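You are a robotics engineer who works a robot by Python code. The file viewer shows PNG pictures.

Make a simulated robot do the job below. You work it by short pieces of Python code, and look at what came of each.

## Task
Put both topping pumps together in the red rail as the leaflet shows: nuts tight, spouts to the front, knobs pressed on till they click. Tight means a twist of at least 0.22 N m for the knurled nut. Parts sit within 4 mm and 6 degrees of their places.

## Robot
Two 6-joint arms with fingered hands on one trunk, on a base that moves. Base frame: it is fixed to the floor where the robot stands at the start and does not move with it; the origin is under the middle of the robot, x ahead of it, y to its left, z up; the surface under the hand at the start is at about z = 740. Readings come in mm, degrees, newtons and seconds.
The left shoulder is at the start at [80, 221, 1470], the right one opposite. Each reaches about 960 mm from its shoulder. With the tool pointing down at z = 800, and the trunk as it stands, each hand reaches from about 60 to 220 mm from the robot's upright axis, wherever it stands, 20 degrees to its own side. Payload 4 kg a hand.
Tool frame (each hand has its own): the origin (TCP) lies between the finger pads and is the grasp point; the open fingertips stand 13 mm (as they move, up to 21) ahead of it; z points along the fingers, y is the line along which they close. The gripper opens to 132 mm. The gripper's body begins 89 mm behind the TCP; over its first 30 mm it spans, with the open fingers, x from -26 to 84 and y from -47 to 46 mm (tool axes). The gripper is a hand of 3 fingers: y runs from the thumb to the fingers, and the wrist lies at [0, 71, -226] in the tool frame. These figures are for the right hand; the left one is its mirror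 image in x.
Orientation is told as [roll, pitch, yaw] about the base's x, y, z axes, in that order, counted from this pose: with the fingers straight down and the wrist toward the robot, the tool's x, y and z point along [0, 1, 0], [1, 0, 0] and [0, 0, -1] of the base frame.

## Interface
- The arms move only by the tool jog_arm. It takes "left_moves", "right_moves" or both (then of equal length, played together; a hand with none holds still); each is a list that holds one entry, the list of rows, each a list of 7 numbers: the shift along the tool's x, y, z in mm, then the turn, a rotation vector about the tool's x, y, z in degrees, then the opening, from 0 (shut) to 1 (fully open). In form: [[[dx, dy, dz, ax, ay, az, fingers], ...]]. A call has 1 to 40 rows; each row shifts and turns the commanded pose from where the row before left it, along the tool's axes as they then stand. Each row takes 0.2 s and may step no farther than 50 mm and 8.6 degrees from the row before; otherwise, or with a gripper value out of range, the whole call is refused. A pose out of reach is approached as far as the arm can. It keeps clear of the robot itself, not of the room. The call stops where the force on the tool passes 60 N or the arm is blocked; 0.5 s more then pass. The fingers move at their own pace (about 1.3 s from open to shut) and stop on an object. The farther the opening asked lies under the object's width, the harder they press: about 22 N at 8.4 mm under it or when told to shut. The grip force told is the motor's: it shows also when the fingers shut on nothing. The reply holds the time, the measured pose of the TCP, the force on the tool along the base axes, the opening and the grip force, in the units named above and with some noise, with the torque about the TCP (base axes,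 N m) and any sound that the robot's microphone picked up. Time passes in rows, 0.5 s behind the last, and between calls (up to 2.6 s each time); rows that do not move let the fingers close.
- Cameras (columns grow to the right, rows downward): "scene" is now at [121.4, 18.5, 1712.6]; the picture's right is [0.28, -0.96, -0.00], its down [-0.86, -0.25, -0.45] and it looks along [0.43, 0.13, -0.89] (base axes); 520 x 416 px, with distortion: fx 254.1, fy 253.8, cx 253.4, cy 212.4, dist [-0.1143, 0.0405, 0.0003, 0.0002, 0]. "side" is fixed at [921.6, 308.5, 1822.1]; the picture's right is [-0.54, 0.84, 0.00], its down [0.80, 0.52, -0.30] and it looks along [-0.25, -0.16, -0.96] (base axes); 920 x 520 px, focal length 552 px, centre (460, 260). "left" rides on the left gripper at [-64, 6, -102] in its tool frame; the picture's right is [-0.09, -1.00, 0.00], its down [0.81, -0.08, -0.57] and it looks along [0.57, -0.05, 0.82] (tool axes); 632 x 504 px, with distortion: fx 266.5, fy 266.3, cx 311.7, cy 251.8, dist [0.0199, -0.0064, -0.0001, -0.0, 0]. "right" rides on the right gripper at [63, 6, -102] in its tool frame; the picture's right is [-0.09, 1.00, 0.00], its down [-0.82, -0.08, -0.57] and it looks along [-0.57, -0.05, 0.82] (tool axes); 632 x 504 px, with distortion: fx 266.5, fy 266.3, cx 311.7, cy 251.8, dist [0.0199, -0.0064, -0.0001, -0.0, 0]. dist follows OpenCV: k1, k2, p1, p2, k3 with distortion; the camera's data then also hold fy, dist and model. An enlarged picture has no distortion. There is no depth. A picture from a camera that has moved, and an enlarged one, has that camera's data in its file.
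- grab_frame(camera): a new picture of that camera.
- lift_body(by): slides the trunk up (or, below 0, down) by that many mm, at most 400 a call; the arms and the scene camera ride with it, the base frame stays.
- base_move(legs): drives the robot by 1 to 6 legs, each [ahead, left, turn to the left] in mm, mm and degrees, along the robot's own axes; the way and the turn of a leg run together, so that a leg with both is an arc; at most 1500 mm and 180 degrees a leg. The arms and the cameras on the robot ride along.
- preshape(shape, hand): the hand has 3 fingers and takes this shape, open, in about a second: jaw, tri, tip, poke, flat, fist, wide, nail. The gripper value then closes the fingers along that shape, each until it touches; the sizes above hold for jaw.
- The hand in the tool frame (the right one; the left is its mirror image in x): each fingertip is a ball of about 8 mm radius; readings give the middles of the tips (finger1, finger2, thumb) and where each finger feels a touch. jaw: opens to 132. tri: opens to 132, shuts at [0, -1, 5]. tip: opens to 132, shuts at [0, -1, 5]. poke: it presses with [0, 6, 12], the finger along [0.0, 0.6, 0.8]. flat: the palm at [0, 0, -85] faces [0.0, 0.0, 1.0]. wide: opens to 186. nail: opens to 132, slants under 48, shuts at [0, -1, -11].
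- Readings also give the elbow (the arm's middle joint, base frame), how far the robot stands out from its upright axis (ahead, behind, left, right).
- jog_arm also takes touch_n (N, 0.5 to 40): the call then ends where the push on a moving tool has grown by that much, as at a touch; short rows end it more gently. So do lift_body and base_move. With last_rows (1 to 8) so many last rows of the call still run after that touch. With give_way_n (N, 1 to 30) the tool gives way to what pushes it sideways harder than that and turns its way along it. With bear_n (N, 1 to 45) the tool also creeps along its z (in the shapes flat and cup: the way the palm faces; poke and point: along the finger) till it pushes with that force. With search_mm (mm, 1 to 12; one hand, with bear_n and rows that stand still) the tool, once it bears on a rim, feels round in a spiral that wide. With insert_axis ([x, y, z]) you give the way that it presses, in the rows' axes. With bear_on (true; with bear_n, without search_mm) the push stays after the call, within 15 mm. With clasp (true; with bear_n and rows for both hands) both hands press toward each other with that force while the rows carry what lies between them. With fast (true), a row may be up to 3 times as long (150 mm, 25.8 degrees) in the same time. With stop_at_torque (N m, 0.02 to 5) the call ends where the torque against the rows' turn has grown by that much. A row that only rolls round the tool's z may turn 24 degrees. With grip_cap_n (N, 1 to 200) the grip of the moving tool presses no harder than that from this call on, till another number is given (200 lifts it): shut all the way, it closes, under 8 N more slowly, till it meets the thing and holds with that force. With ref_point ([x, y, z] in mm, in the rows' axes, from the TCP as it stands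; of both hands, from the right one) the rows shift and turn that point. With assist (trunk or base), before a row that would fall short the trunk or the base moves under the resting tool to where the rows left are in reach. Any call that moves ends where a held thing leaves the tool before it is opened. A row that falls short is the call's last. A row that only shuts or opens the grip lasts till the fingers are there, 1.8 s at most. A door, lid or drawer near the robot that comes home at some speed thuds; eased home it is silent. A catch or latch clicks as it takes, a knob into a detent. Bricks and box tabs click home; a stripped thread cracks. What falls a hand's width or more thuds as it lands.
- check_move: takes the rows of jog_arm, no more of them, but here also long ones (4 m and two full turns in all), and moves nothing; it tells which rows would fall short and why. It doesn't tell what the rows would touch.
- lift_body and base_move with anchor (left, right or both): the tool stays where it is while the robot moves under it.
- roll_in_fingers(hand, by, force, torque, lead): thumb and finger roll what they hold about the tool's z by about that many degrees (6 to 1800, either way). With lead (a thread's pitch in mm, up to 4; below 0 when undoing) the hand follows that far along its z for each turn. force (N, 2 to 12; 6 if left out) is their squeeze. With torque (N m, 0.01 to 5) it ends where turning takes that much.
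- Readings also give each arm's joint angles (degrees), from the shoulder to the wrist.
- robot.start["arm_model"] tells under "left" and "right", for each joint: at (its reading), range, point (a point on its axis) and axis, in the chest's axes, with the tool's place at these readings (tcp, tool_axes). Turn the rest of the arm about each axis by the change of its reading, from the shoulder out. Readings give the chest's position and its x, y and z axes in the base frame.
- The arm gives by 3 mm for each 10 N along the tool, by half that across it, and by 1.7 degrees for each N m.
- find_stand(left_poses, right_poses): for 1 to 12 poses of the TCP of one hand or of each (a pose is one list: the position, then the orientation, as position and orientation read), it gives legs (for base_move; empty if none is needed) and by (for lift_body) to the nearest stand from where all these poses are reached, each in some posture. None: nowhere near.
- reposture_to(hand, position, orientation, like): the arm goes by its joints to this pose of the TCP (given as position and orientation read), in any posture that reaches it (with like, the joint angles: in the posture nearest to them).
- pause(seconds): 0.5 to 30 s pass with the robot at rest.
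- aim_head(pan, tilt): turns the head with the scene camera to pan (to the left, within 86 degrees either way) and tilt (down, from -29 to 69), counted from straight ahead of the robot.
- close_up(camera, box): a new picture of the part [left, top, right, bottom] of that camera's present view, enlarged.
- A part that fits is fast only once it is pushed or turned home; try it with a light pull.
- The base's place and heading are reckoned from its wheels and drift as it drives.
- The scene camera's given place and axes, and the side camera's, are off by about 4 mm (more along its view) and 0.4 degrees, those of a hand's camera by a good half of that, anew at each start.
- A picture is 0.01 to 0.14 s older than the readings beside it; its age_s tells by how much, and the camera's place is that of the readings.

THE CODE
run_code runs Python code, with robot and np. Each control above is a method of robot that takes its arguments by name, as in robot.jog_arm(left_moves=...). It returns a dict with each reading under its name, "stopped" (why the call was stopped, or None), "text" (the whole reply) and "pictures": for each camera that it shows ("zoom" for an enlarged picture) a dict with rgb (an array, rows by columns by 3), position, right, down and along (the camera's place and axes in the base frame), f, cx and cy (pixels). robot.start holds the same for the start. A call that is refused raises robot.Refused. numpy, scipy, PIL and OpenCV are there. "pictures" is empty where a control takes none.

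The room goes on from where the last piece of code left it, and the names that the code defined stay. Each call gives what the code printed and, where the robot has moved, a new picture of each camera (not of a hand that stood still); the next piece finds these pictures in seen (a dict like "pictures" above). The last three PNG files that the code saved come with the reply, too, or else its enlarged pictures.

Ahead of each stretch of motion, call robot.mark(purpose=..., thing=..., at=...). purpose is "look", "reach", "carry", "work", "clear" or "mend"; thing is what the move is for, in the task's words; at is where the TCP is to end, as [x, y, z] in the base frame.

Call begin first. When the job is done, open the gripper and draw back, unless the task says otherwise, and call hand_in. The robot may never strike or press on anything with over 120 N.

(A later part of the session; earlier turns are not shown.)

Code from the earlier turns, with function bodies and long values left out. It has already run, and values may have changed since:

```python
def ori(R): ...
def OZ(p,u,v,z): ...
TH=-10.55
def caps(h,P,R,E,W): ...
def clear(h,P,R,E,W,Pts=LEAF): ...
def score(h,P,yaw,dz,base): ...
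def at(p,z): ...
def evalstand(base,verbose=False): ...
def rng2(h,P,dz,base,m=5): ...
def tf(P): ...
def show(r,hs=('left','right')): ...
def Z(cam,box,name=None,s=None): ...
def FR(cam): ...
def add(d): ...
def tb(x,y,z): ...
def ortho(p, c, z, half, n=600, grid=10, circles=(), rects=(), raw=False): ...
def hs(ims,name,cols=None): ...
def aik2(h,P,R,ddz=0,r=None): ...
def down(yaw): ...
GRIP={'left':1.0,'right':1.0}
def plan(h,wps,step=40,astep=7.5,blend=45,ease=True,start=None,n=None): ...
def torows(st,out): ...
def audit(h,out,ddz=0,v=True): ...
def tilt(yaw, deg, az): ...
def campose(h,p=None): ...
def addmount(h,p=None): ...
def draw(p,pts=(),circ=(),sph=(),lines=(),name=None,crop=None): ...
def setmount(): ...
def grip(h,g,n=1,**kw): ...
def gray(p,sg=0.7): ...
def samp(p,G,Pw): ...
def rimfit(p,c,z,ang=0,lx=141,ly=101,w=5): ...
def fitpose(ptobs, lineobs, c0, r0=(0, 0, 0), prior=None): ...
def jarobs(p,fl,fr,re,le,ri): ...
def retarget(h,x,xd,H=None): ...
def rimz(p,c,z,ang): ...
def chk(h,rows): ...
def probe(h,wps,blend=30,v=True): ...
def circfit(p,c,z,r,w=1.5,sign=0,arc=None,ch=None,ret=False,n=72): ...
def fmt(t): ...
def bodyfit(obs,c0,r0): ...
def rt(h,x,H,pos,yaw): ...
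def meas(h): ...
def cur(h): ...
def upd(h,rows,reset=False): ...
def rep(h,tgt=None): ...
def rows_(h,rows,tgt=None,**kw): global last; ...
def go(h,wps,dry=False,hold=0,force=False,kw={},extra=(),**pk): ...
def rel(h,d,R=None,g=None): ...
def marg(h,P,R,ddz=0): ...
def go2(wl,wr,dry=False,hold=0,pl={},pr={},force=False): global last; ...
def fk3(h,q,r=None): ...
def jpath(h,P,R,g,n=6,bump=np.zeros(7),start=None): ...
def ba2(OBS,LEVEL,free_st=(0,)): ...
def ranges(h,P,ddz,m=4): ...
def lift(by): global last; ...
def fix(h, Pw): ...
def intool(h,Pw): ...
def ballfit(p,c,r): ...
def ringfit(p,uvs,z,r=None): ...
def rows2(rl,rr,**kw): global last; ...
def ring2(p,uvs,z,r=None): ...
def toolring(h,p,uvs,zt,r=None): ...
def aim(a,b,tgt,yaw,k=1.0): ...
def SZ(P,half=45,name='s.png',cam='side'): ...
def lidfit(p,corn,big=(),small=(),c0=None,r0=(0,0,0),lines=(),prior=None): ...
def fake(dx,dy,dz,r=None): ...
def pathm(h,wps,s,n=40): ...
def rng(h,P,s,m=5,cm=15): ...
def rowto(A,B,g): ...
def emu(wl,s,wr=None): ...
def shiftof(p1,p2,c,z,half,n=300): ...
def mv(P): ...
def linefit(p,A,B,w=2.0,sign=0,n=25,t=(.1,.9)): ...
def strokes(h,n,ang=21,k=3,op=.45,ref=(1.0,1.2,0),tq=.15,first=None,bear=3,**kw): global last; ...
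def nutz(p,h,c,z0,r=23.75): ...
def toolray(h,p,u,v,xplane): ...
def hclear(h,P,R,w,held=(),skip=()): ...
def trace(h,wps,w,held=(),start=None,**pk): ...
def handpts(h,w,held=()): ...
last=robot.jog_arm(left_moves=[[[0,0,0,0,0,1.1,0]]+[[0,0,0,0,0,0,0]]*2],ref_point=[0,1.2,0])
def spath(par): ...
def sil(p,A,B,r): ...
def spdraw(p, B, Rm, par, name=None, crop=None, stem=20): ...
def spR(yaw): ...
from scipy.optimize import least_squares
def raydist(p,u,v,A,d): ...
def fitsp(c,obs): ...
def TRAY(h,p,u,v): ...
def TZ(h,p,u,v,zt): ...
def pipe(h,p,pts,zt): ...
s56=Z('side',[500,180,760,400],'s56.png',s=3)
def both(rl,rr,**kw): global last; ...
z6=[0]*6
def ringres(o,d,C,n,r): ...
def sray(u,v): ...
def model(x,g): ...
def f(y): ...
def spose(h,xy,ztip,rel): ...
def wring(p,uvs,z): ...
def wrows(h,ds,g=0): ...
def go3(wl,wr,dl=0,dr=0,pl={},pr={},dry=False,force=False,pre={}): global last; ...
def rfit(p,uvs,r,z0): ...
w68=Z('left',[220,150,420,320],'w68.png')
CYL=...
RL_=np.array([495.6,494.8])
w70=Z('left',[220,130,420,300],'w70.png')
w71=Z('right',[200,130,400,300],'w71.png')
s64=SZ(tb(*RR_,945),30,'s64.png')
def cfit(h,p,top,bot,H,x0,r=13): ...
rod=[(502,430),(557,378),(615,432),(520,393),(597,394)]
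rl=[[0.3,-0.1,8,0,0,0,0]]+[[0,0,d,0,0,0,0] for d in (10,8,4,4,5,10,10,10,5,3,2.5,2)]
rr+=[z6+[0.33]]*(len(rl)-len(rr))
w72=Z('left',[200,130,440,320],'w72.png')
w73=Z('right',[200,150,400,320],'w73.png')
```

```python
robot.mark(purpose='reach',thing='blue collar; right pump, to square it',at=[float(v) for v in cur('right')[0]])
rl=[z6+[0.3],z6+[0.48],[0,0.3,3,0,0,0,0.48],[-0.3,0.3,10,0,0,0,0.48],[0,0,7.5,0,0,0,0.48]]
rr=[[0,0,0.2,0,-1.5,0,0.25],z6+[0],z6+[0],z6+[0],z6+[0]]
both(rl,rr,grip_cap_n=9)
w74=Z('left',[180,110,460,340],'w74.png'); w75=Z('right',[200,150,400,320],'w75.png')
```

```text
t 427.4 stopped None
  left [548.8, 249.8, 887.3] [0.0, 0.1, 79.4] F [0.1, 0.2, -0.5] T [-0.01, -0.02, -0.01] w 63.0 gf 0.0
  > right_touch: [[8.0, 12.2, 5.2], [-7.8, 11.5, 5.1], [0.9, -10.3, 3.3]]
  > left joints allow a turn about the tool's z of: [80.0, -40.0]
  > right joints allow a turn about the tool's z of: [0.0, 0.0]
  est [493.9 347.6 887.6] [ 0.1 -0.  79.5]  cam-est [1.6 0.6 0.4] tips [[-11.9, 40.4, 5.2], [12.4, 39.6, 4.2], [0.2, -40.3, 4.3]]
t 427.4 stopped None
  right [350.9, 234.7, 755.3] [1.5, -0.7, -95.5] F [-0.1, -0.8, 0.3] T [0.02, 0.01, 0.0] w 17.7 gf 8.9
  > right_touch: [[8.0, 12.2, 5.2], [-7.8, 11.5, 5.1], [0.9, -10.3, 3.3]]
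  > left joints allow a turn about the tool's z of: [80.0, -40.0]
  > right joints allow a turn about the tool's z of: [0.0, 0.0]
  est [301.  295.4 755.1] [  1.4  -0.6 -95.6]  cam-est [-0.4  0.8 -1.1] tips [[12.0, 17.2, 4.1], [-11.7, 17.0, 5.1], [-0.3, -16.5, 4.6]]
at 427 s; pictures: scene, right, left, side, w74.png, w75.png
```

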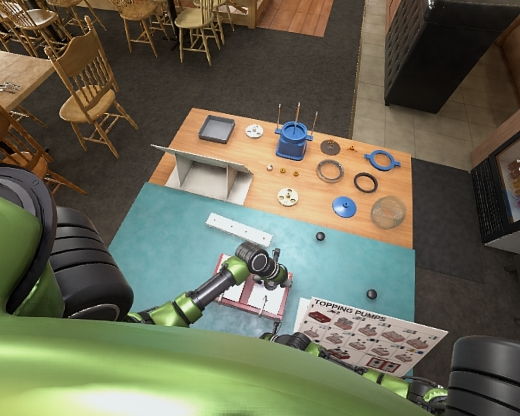

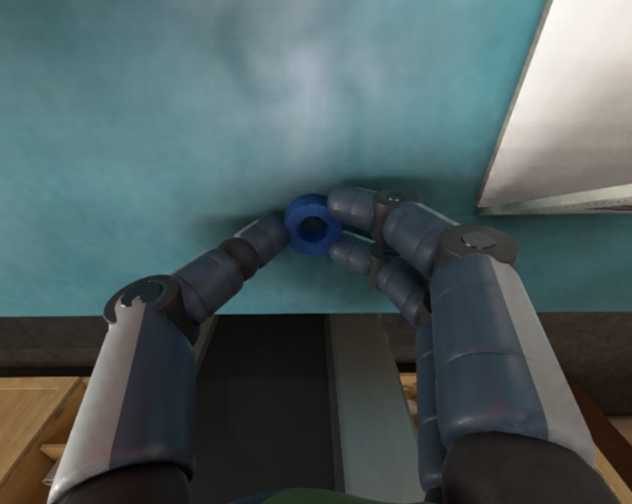

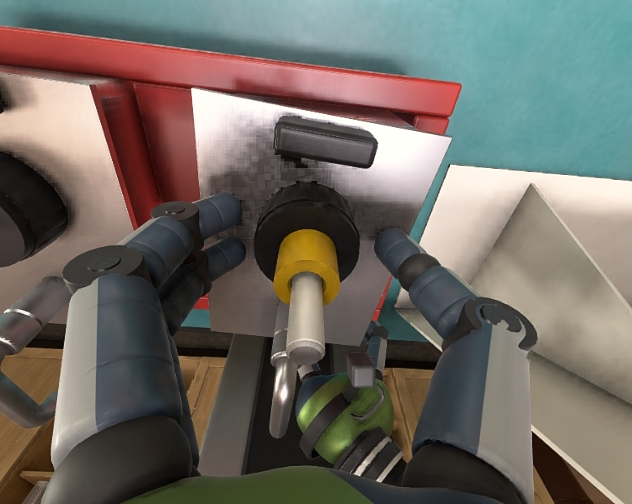

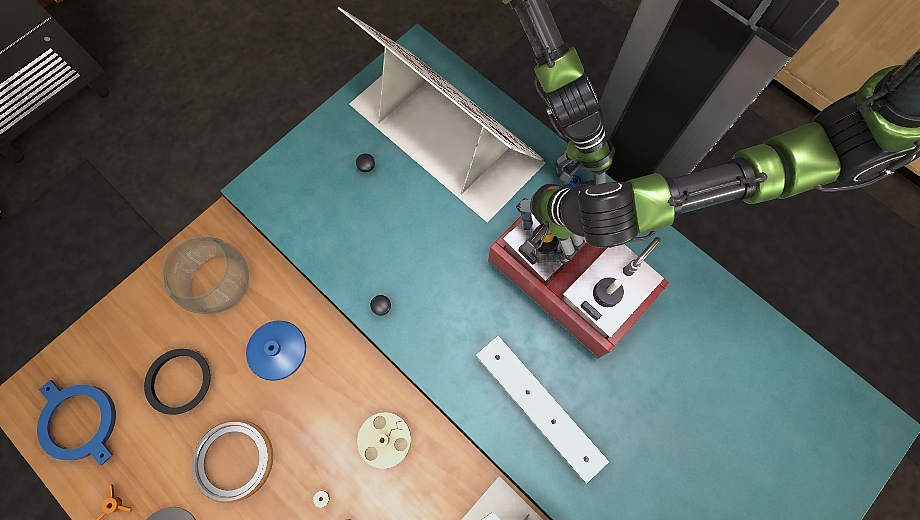

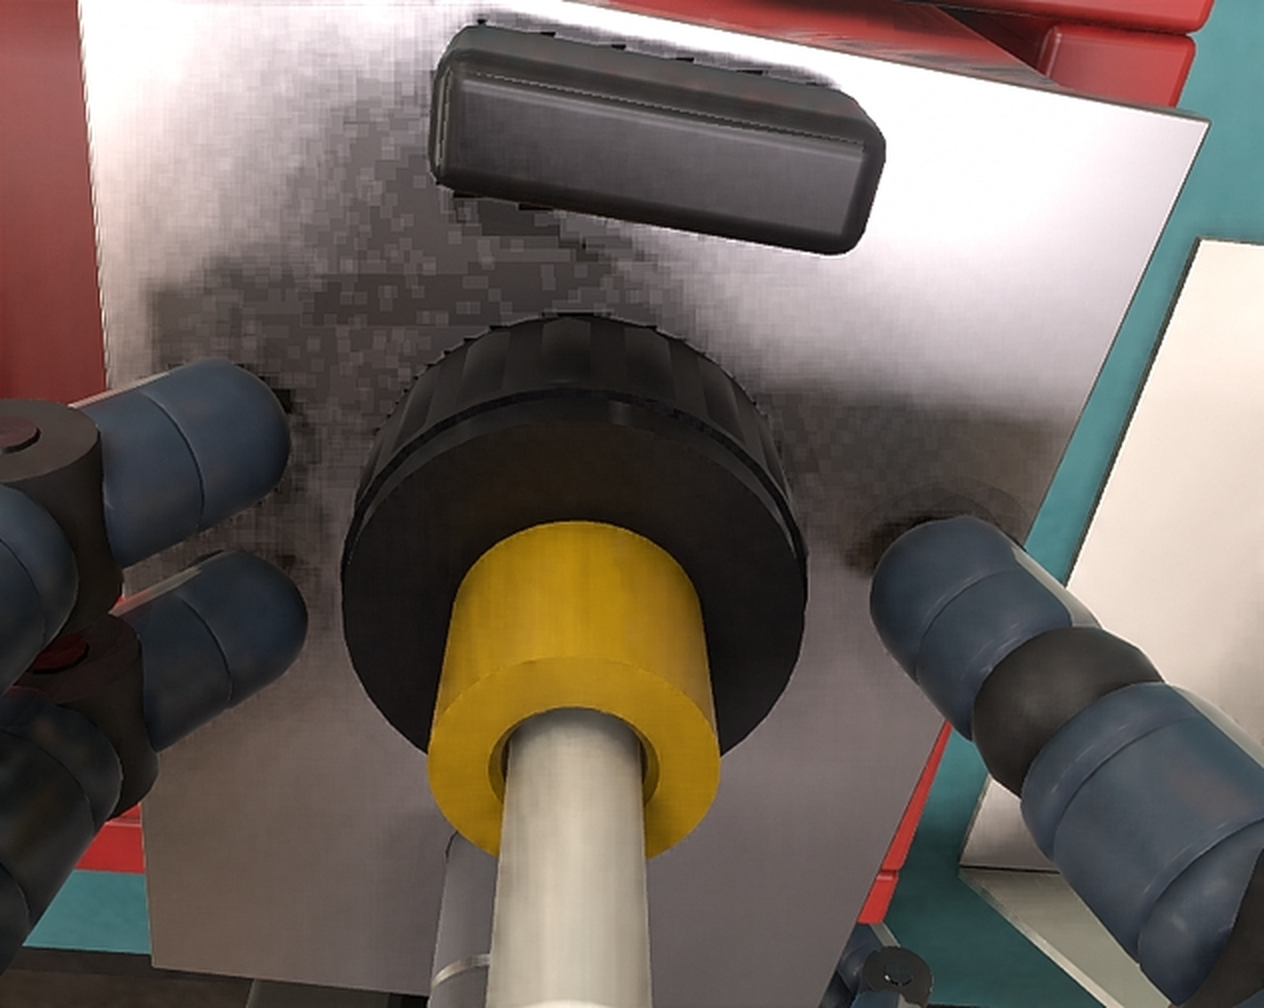

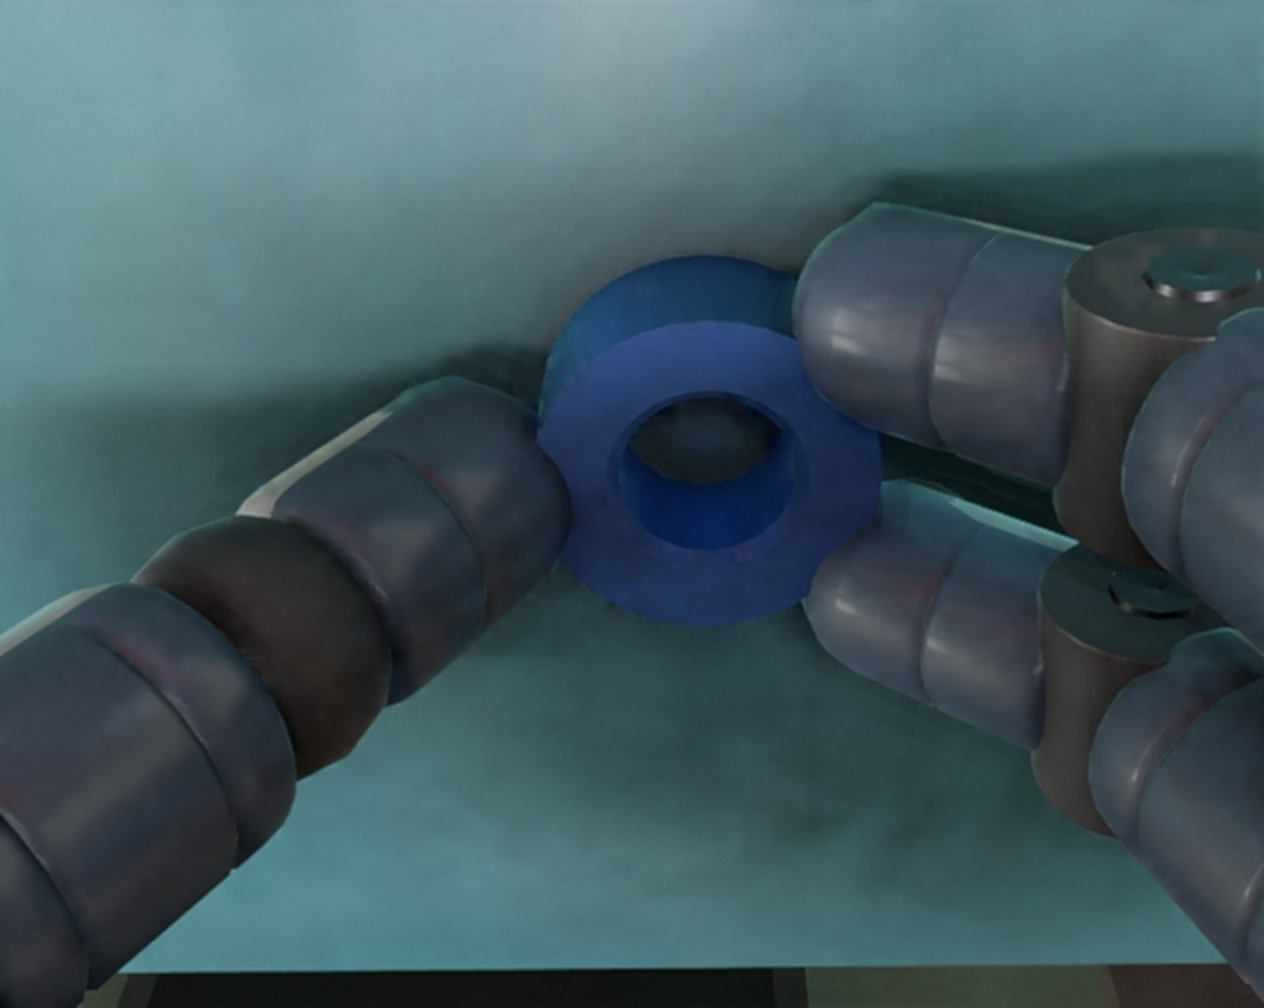

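```python
s65=Z('side',[480,175,680,365],'s65.png')
I=ortho(s56,(474,422),834,165,n=1100,grid=10); I.save('o57.png')
I=ortho(s65,(474,422),834,165,n=1100,grid=10); I.save('o58.png')
print(toolring('left',w74,[(342,590),(806,585),(375,700),(775,700),(580,395),(420,440),(735,435)],-4))
```

```text
(array([ 0.4,  1.2, -4. ]), np.float64(24.4))
at 427 s; pictures: s65.png, o57.png, o58.png
```

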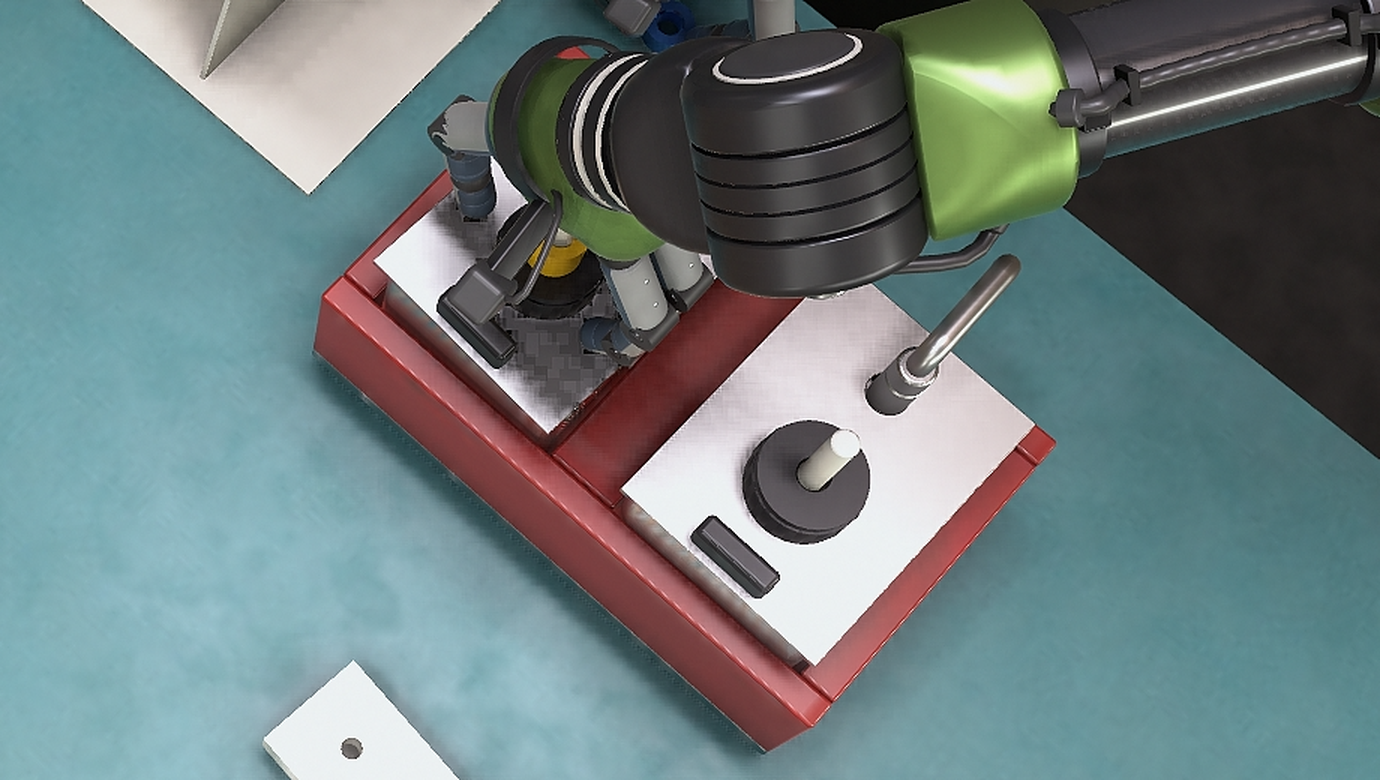

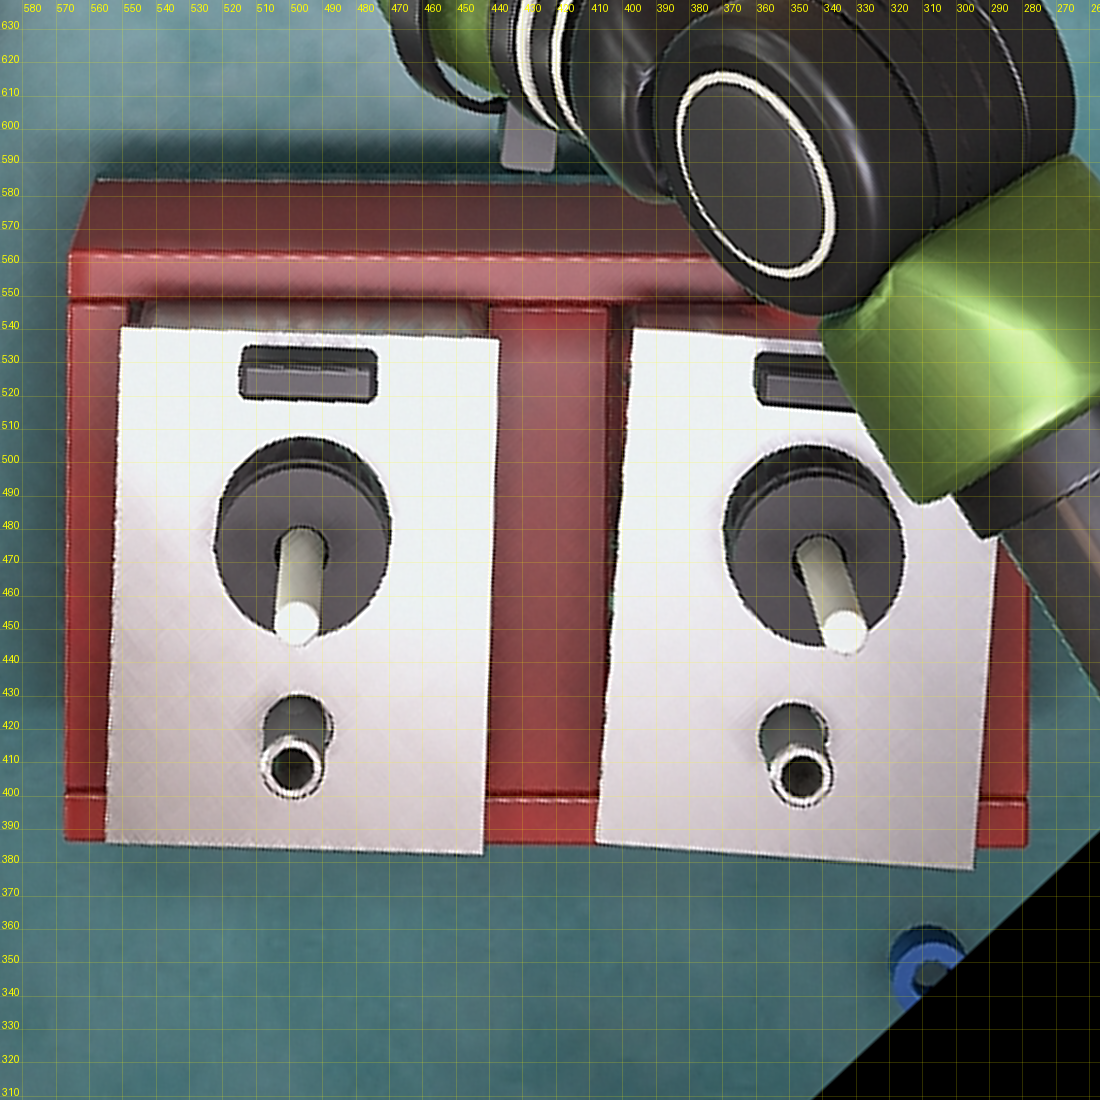

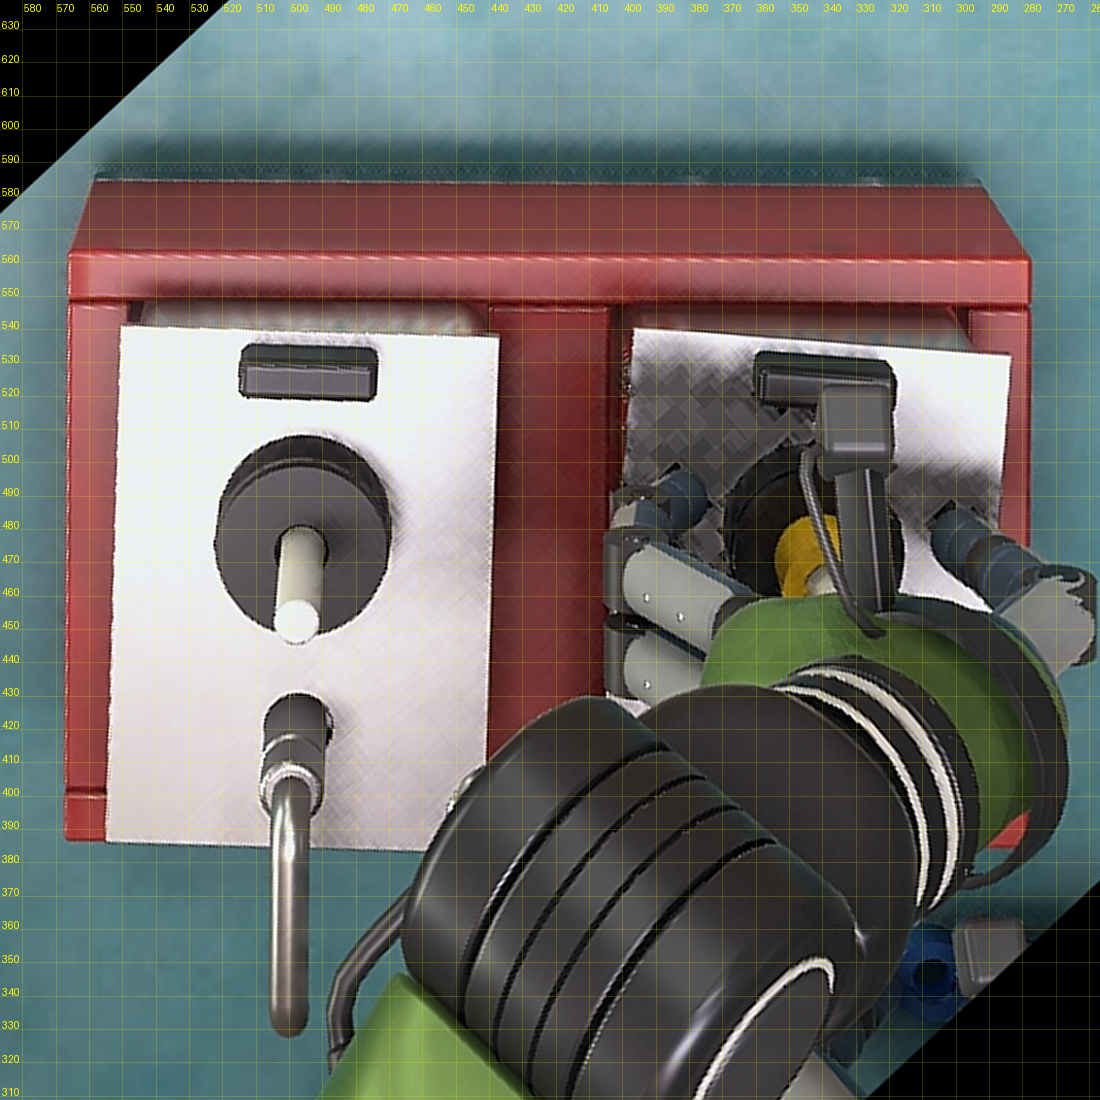

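```python
P,R=cur('left')
robot.mark(purpose='work',thing='right pump, square in the rail',at=[float(v) for v in P+tb(-0.2,1.8,0)])
rows_('left',[[0.3,0,0,0,0,0,0.4],z6+[0],z6+[0]],grip_cap_n=16)
P,R=cur('left'); n=7
d=R.T@tb(-0.2,2.2,0)
rows_('left',[[*(d/n),0,0,-5.0/n,0]]*n+[z6+[0]]*2,ref_point=[0,1.2,0],stop_at_torque=0.19)
s66=Z('side',[480,175,680,365])
I=ortho(s66,(490,380),867.7,110,n=900,grid=10); I.save('o59.png')
```

```text
t 429.1 stopped None
  left [548.6, 249.8, 886.8] [0.0, 0.0, 79.5] F [-0.2, -1.0, -0.8] T [0.01, -0.03, 0.0] w 42.4 gf 16.6
  > left_touch: [[-9.3, 23.8, 4.8], [10.8, 24.5, 5.4], [0.6, -22.6, 3.8]]
  > right_touch: [[7.3, 11.4, 4.5], [-8.1, 12.0, 5.3], [0.6, -10.7, 4.8]]
  > left joints allow a turn about the tool's z of: [80.0, -40.0]
  est [493.9 347.4 887.4] [ 0.  -0.  79.5]  cam-est [1.6 0.8 0. ] tips [[-11.8, 27.4, 5.0], [12.0, 30.0, 5.4], [0.0, -29.3, 3.2]]
t 431.8 stopped None
  left [550.7, 253.2, 888.1] [0.1, 0.0, 84.4] F [0.4, -0.1, -0.3] T [0.08, 0.0, -0.04] w 42.3 gf 15.5
  > left_touch: [[-9.3, 23.2, 4.5], [9.9, 25.3, 5.2], [0.6, -22.5, 4.0]]
  > right_touch: [[7.4, 11.9, 4.6], [-8.3, 12.9, 5.2], [0.5, -10.8, 4.0]]
  > left joints allow a turn about the tool's z of: [90.0, -30.0]
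  est [493.7 349.8 887.5] [ 0.1  0.  84.4]  cam-est [-0.6  0.9 -0.2] tips [[-11.8, 27.4, 5.0], [12.0, 30.0, 5.4], [0.0, -29.3, 3.2]]
at 432 s; pictures: scene, left, side, o59.png
```

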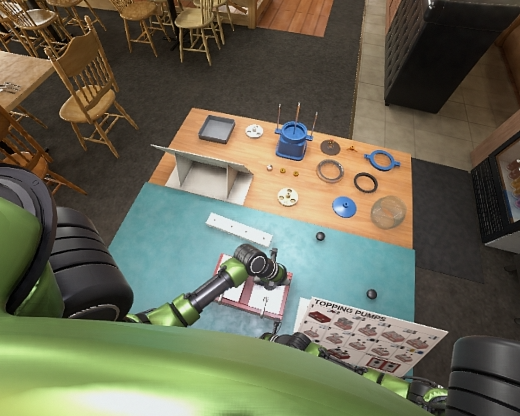

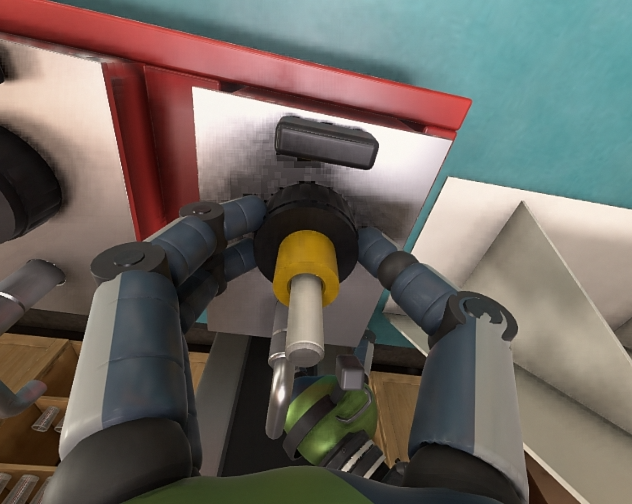

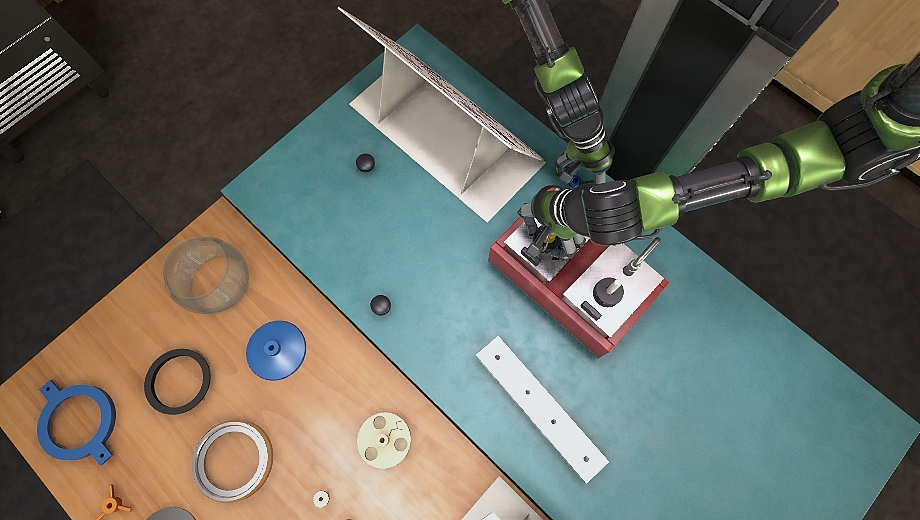

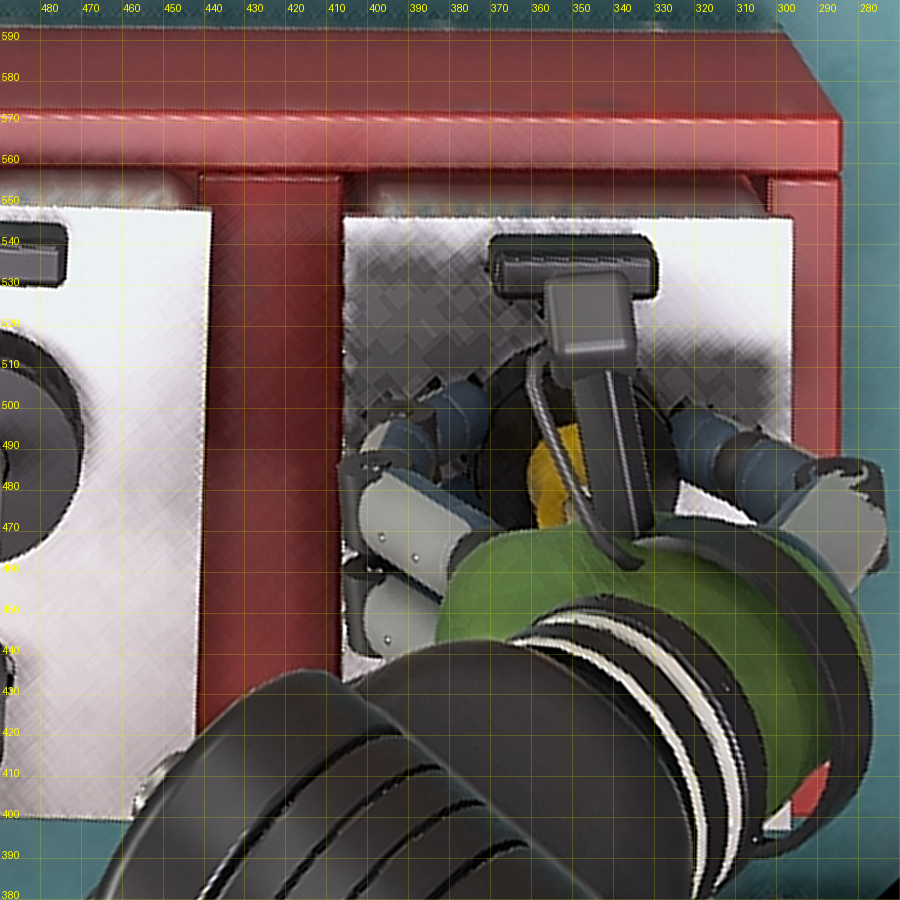

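```python
CYL[0]=(492.5,350.8,25,894); CYL[1]=(492.5,350.8,6,943); CYL[2]=(432.5,351,9,930)
for i,x in enumerate((433,418,403,388,373)): CYL[13+i]=(x,351,6,930)
Pl,Rl=cur('left'); Pr,Rr=cur('right')
wl=[(Pl+tb(0,0,88),None,0.48),(tb(555,455,985),down(TH+97),0.48),(tb(610,690,930),down(TH+100),0.5)]
Rc=down(TH-78)@(down(TH-85).T@Rr)
wr=[(Pr+tb(-2,0,140),None),(tb(350,340,990),Rc),(tb(*RL_,985)+Rc@[0,-1.5,0],Rc)]
g0=GRIP['left']; GRIP['left']=0.48
trace('left',wl,63,blend=30); trace('right',wr,18,[[0,1.5,6,14]])
for d in (0,2): print(go3(wl,wr,dr=d,pl=dict(blend=30),dry=True))
GRIP['left']=g0
```

```text
[494. 350. 909.] 95 [-33. -20. 107.  34. -64. 120.] (8, 'cyl0')
[494. 350. 947.] 95 [-33. -20. 114.  32. -70. 124.] (24, 'cyl1')
[504. 367. 976.] 95 [-29. -20. 119.  33. -76. 123.] (26, 'cyl1')
[523. 400. 980.] 96 [-20. -20. 119.  36. -81. 117.] (34, 'cyl1')
[542. 433. 983.] 97 [-12. -19. 119.  38. -86. 111.] (38, 'cyl4')
[557. 468. 981.] 97 [ -4. -17. 117.  39. -91. 105.] (43, 'cyl4')
[567. 504. 973.] 98 [  3. -16. 115.  40. -94.  99.] (61, 'cyl4')
[575. 541. 965.] 98 [ 11. -14. 112.  40. -98.  93.] (72, 'cyl4')
[584. 577. 956.] 99 [  17.  -12.  109.   40. -101.   88.] (73, 'box4')
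[592. 614. 948.] 99 [  23.   -9.  104.   40. -103.   83.] (83, 'box2')
[601. 650. 939.] 99 [  28.   -5.  100.   39. -105.   79.] (98, 'box2')
[607. 677. 933.] 100 [  31.   -2.   96.   39. -106.   76.] (116, 'box2')
[610. 690. 930.] 100 [  32.   -1.   93.   38. -106.   74.] (125, 'box2')
[301. 295. 775.] -85 [-79. -31.  90.  26. -22. 142.] (-7, 'cyl7')
[300. 295. 811.] -85 [-79. -34.  98.  21. -27. 148.] (29, 'cyl7')
[300. 295. 848.] -85 [-79. -37. 106.  17. -32. 152.] (40, 'cyl17')
[302. 298. 884.] -85 [-78. -39. 113.  16. -37. 153.] (57, 'cyl17')
[312. 307. 918.] -83 [-74. -39. 119.  19. -45. 147.] (48, 'cyl17')
[327. 320. 948.] -81 [-68. -37. 124.  22. -53. 141.] (36, 'cyl17')
[345. 337. 974.] -79 [-64. -33. 127.  25. -62. 137.] (32, 'cyl17')
[369. 361. 988.] -78 [-61. -28. 126.  26. -68. 135.] (38, 'cyl17')
[394. 387. 988.] -78 [-59. -22. 122.  27. -71. 134.] (45, 'cyl16')
[419. 414. 988.] -78 [-57. -16. 118.  27. -73. 133.] (55, 'cyl15')
[443. 440. 987.] -78 [-56. -11. 113.  28. -74. 132.] (53, 'cyl8')
[468. 467. 986.] -78 [-55.  -5. 108.  28. -74. 132.] (36, 'cyl4')
[487. 487. 985.] -78 [-54.  -1. 103.  28. -74. 131.] (23, 'cyl4')
[495. 496. 985.] -78 [-54.   1. 101.  28. -74. 131.] (22, 'cyl4')
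left 13 rows; joint margin 8.8 at 12; leaflet clearance 84 at 0; max dq 9; q end [  32.   -1.    0.   93.   38. -106.   74.]
right 14 rows; joint margin 19.0 at 3; leaflet clearance 43 at 0; max dq 9; q end [-54.   1.   0. 101.  28. -74. 131.]
True
left 13 rows; joint margin 8.8 at 12; leaflet clearance 84 at 0; max dq 9; q end [  32.   -1.    0.   93.   38. -106.   74.]
right 14 rows; joint margin 19.0 at 3; leaflet clearance 43 at 0; max dq 9; q end [-54.   1.   0. 101.  28. -74. 131.]
True
at 432 s; pictures: scene, side
```

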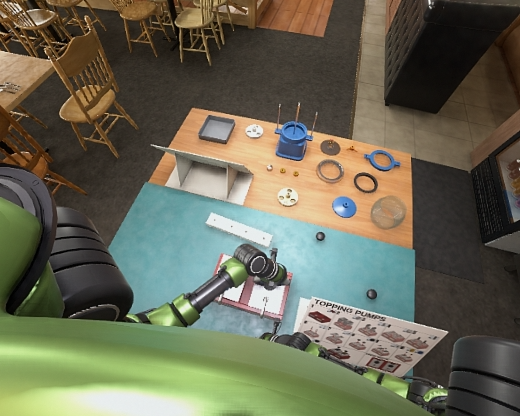

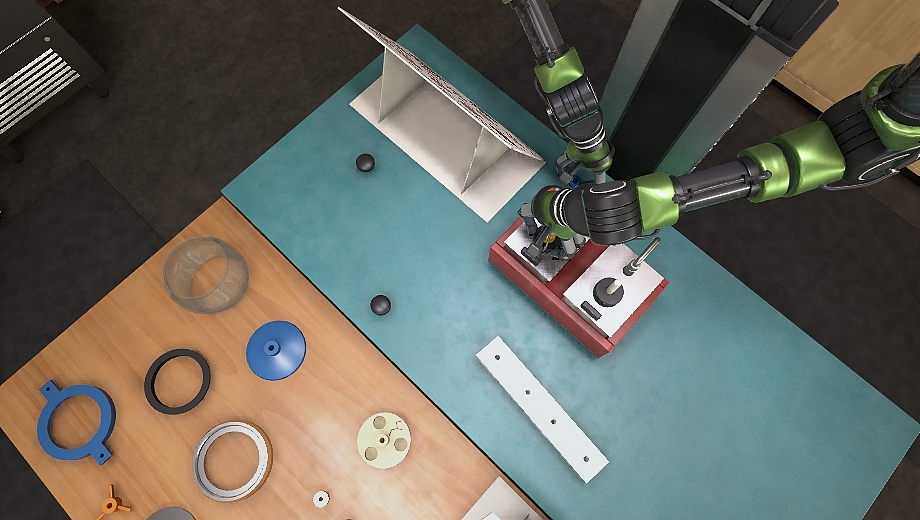

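```python
robot.mark(purpose='carry',thing='blue collar',at=[float(v) for v in tb(*RL_,909)])
both([z6+[0.4],z6+[0.48],z6+[0.48],z6+[0.48]],wrows('right',[(0,0,3),(0,0,6),(0,0,8),(0,0,8)]))
w76=Z('right',[200,150,400,320],'w76.png')
```

```text
t 433.1 stopped None
  left [550.2, 253.2, 887.2] [0.1, 0.1, 84.5] F [0.6, 0.0, 0.5] T [0.01, -0.03, 0.02] w 62.6 gf 0.0
  > right_touch: [[8.7, 12.5, 4.9], [-8.2, 11.8, 5.0], [1.0, -10.5, 4.0]]
  > left joints allow a turn about the tool's z of: [90.0, -30.0]
  > right joints allow a turn about the tool's z of: [0.0, 0.0]
  est [493.9 349.9 887.5] [ 0.1  0.1 84.5]  cam-est [-0.1  0.7  0.1] tips [[-12.2, 39.1, 5.1], [12.6, 38.3, 4.8], [0.6, -40.6, 4.7]]
t 433.1 stopped None
  right [351.3, 233.7, 780.1] [1.5, -0.7, -95.5] F [0.8, -0.1, 0.0] T [0.0, 0.04, -0.02] w 17.7 gf 9.3
  > right_touch: [[8.7, 12.5, 4.9], [-8.2, 11.8, 5.0], [1.0, -10.5, 4.0]]
  > left joints allow a turn about the tool's z of: [90.0, -30.0]
  > right joints allow a turn about the tool's z of: [0.0, 0.0]
  est [301.3 295.1 779.8] [  1.4  -0.6 -95.6]  cam-est [-0.2 -0.6 -1.6] tips [[12.0, 17.2, 4.1], [-11.7, 17.0, 5.1], [-0.3, -16.5, 4.6]]
at 433 s; pictures: scene, right, left, side, w76.png
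```

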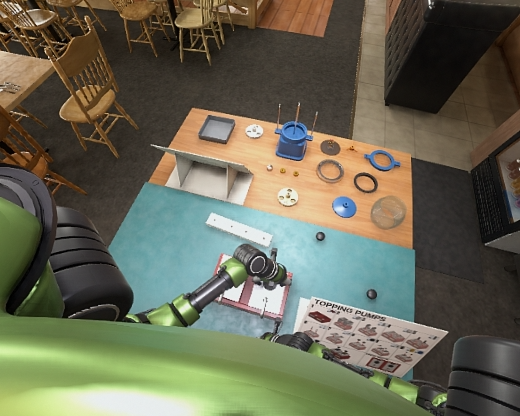

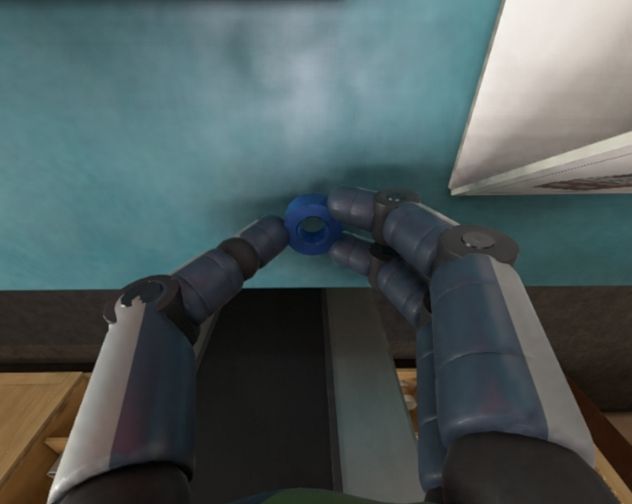

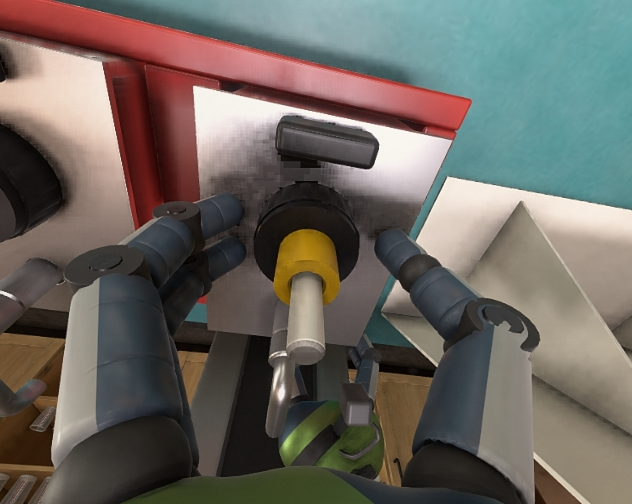

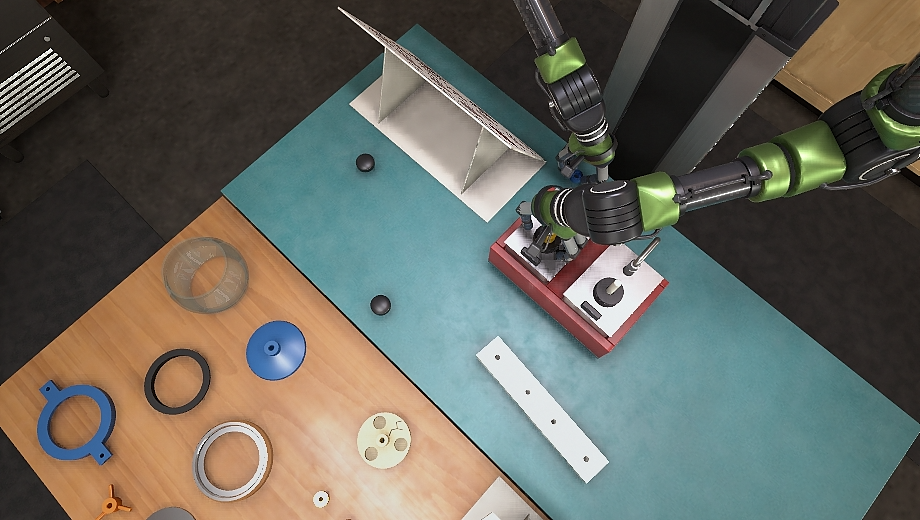

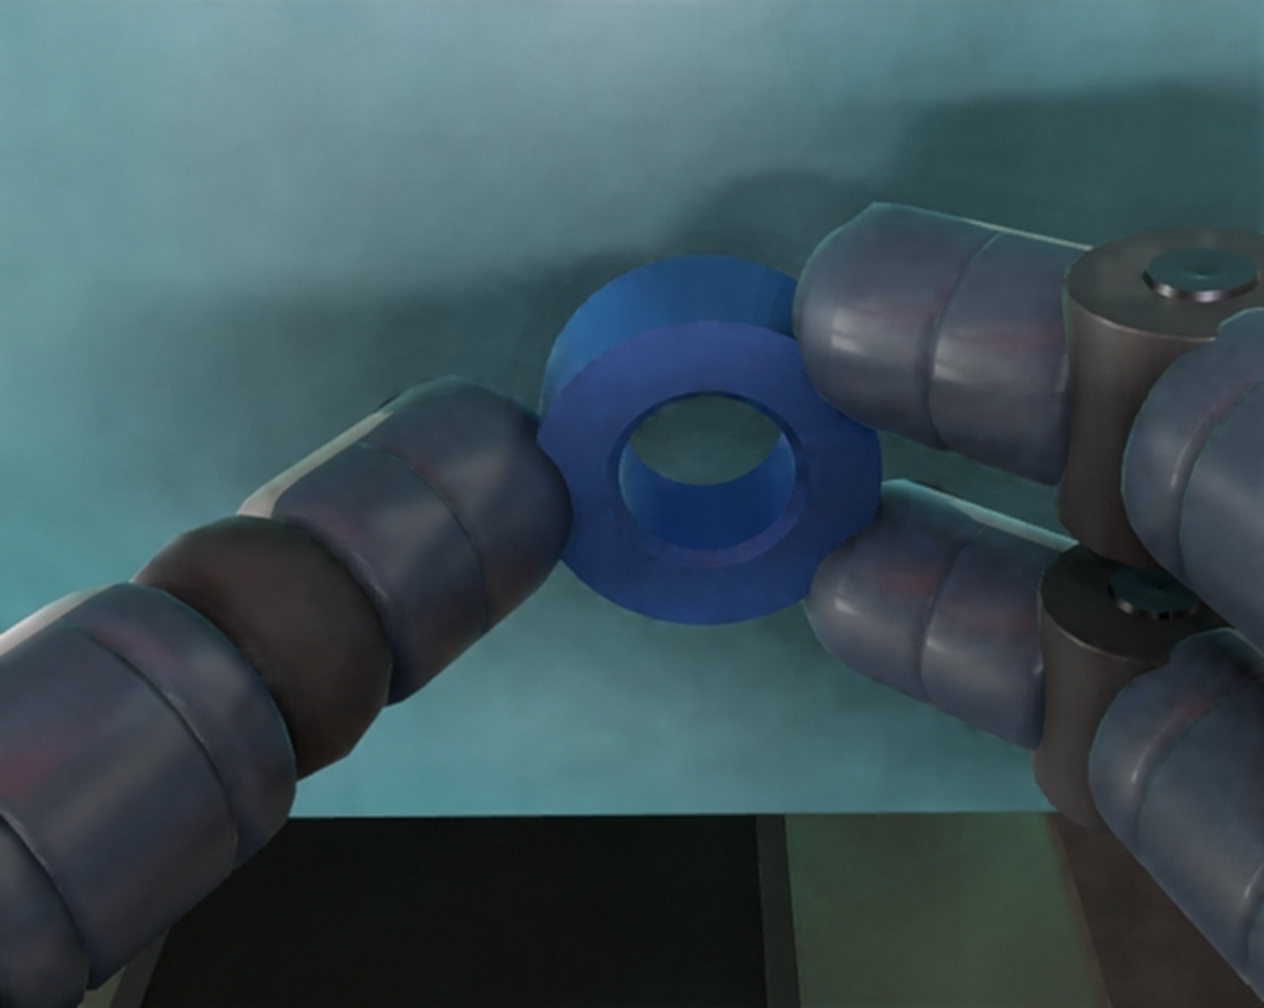

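```python
ba,bb=cfit('right',w76,[(537,440),(882,475),(706,321),(706,625),(583,367),(583,582),(790,335),(790,606)],[(702,255),(620,277),(562,330),(785,274)],12,[0,1,3,-1.5,0])
Pl,Rl=cur('left'); Pr,Rr=cur('right')
Pc,Rc=aim(ba,bb,tb(*RL_,951),TH-78); print(tf(Pc),ori(Rc))
wl=[(Pl+tb(0,0,90),None,0.48),(tb(555,455,987),down(TH+97),0.48),(tb(610,690,930),down(TH+100),0.5)]
wr=[(Pr+tb(-2,0,120),None),(tb(350,340,990),Rc),(Pc+tb(-8,-8,26),Rc),(Pc,Rc)]
go3(wl,wr,dr=1,pl=dict(blend=30),pr=dict(blend=35))
w77=Z('right',[230,150,390,290],'w77.png'); s67=SZ(tb(*RL_,945),22,'s67.png')
```

```text
top [0.6 2.  2.1] tilt [-0.8 -1.9] bottom [ 0.4  1.6 14.1] res 0.043
[494.6 496.7 965. ] [  0.8  -1.9 -88.6]
left 13 rows; joint margin 8.8 at 12; leaflet clearance 84 at 0; max dq 9; q end [  32.   -1.    0.   93.   38. -106.   74.]
right 13 rows; joint margin 18.4 at 2; leaflet clearance 53 at 0; max dq 10; q end [-55.   1.   0.  97.  28. -72. 130.]
t 437.1 stopped None
  left [726.9, 564.3, 931.0] [0.0, 0.0, 89.3] F [0.0, -0.1, -0.3] T [0.03, 0.01, 0.03] w 64.3 gf 0.1
  > right_touch: [[8.6, 12.0, 5.8], [-7.1, 12.4, 4.8], [1.3, -10.7, 4.2]]
  > left joints allow a turn about the tool's z of: [10.0, -90.0]
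  > right joints allow a turn about the tool's z of: [30.0, -70.0]
  est [611.  689.2 930.4] [-0.   0.  89.3] err [ 1.  -0.8  0.4] cam-est [ 0.6  0.7 -0.3] tips [[-12.3, 39.8, 5.5], [12.1, 41.2, 5.0], [0.6, -40.6, 4.7]]
t 437.1 stopped None
  right [577.4, 398.0, 965.8] [0.7, -1.8, -88.6] F [0.4, 0.2, 0.3] T [0.01, 0.0, 0.0] w 16.6 gf 6.4
  > right_touch: [[8.6, 12.0, 5.8], [-7.1, 12.4, 4.8], [1.3, -10.7, 4.2]]
  > left joints allow a turn about the tool's z of: [10.0, -90.0]
  > right joints allow a turn about the tool's z of: [30.0, -70.0]
  est [494.3 497.2 965.1] [  0.8  -1.8 -88.6] err [-0.2  0.5  0.1] cam-est [-0.7  0.6 -0.6] tips [[12.0, 17.2, 4.1], [-12.2, 15.8, 5.2], [-0.3, -16.5, 4.6]]
at 437 s; pictures: scene, right, left, side, w77.png, s67.png
```

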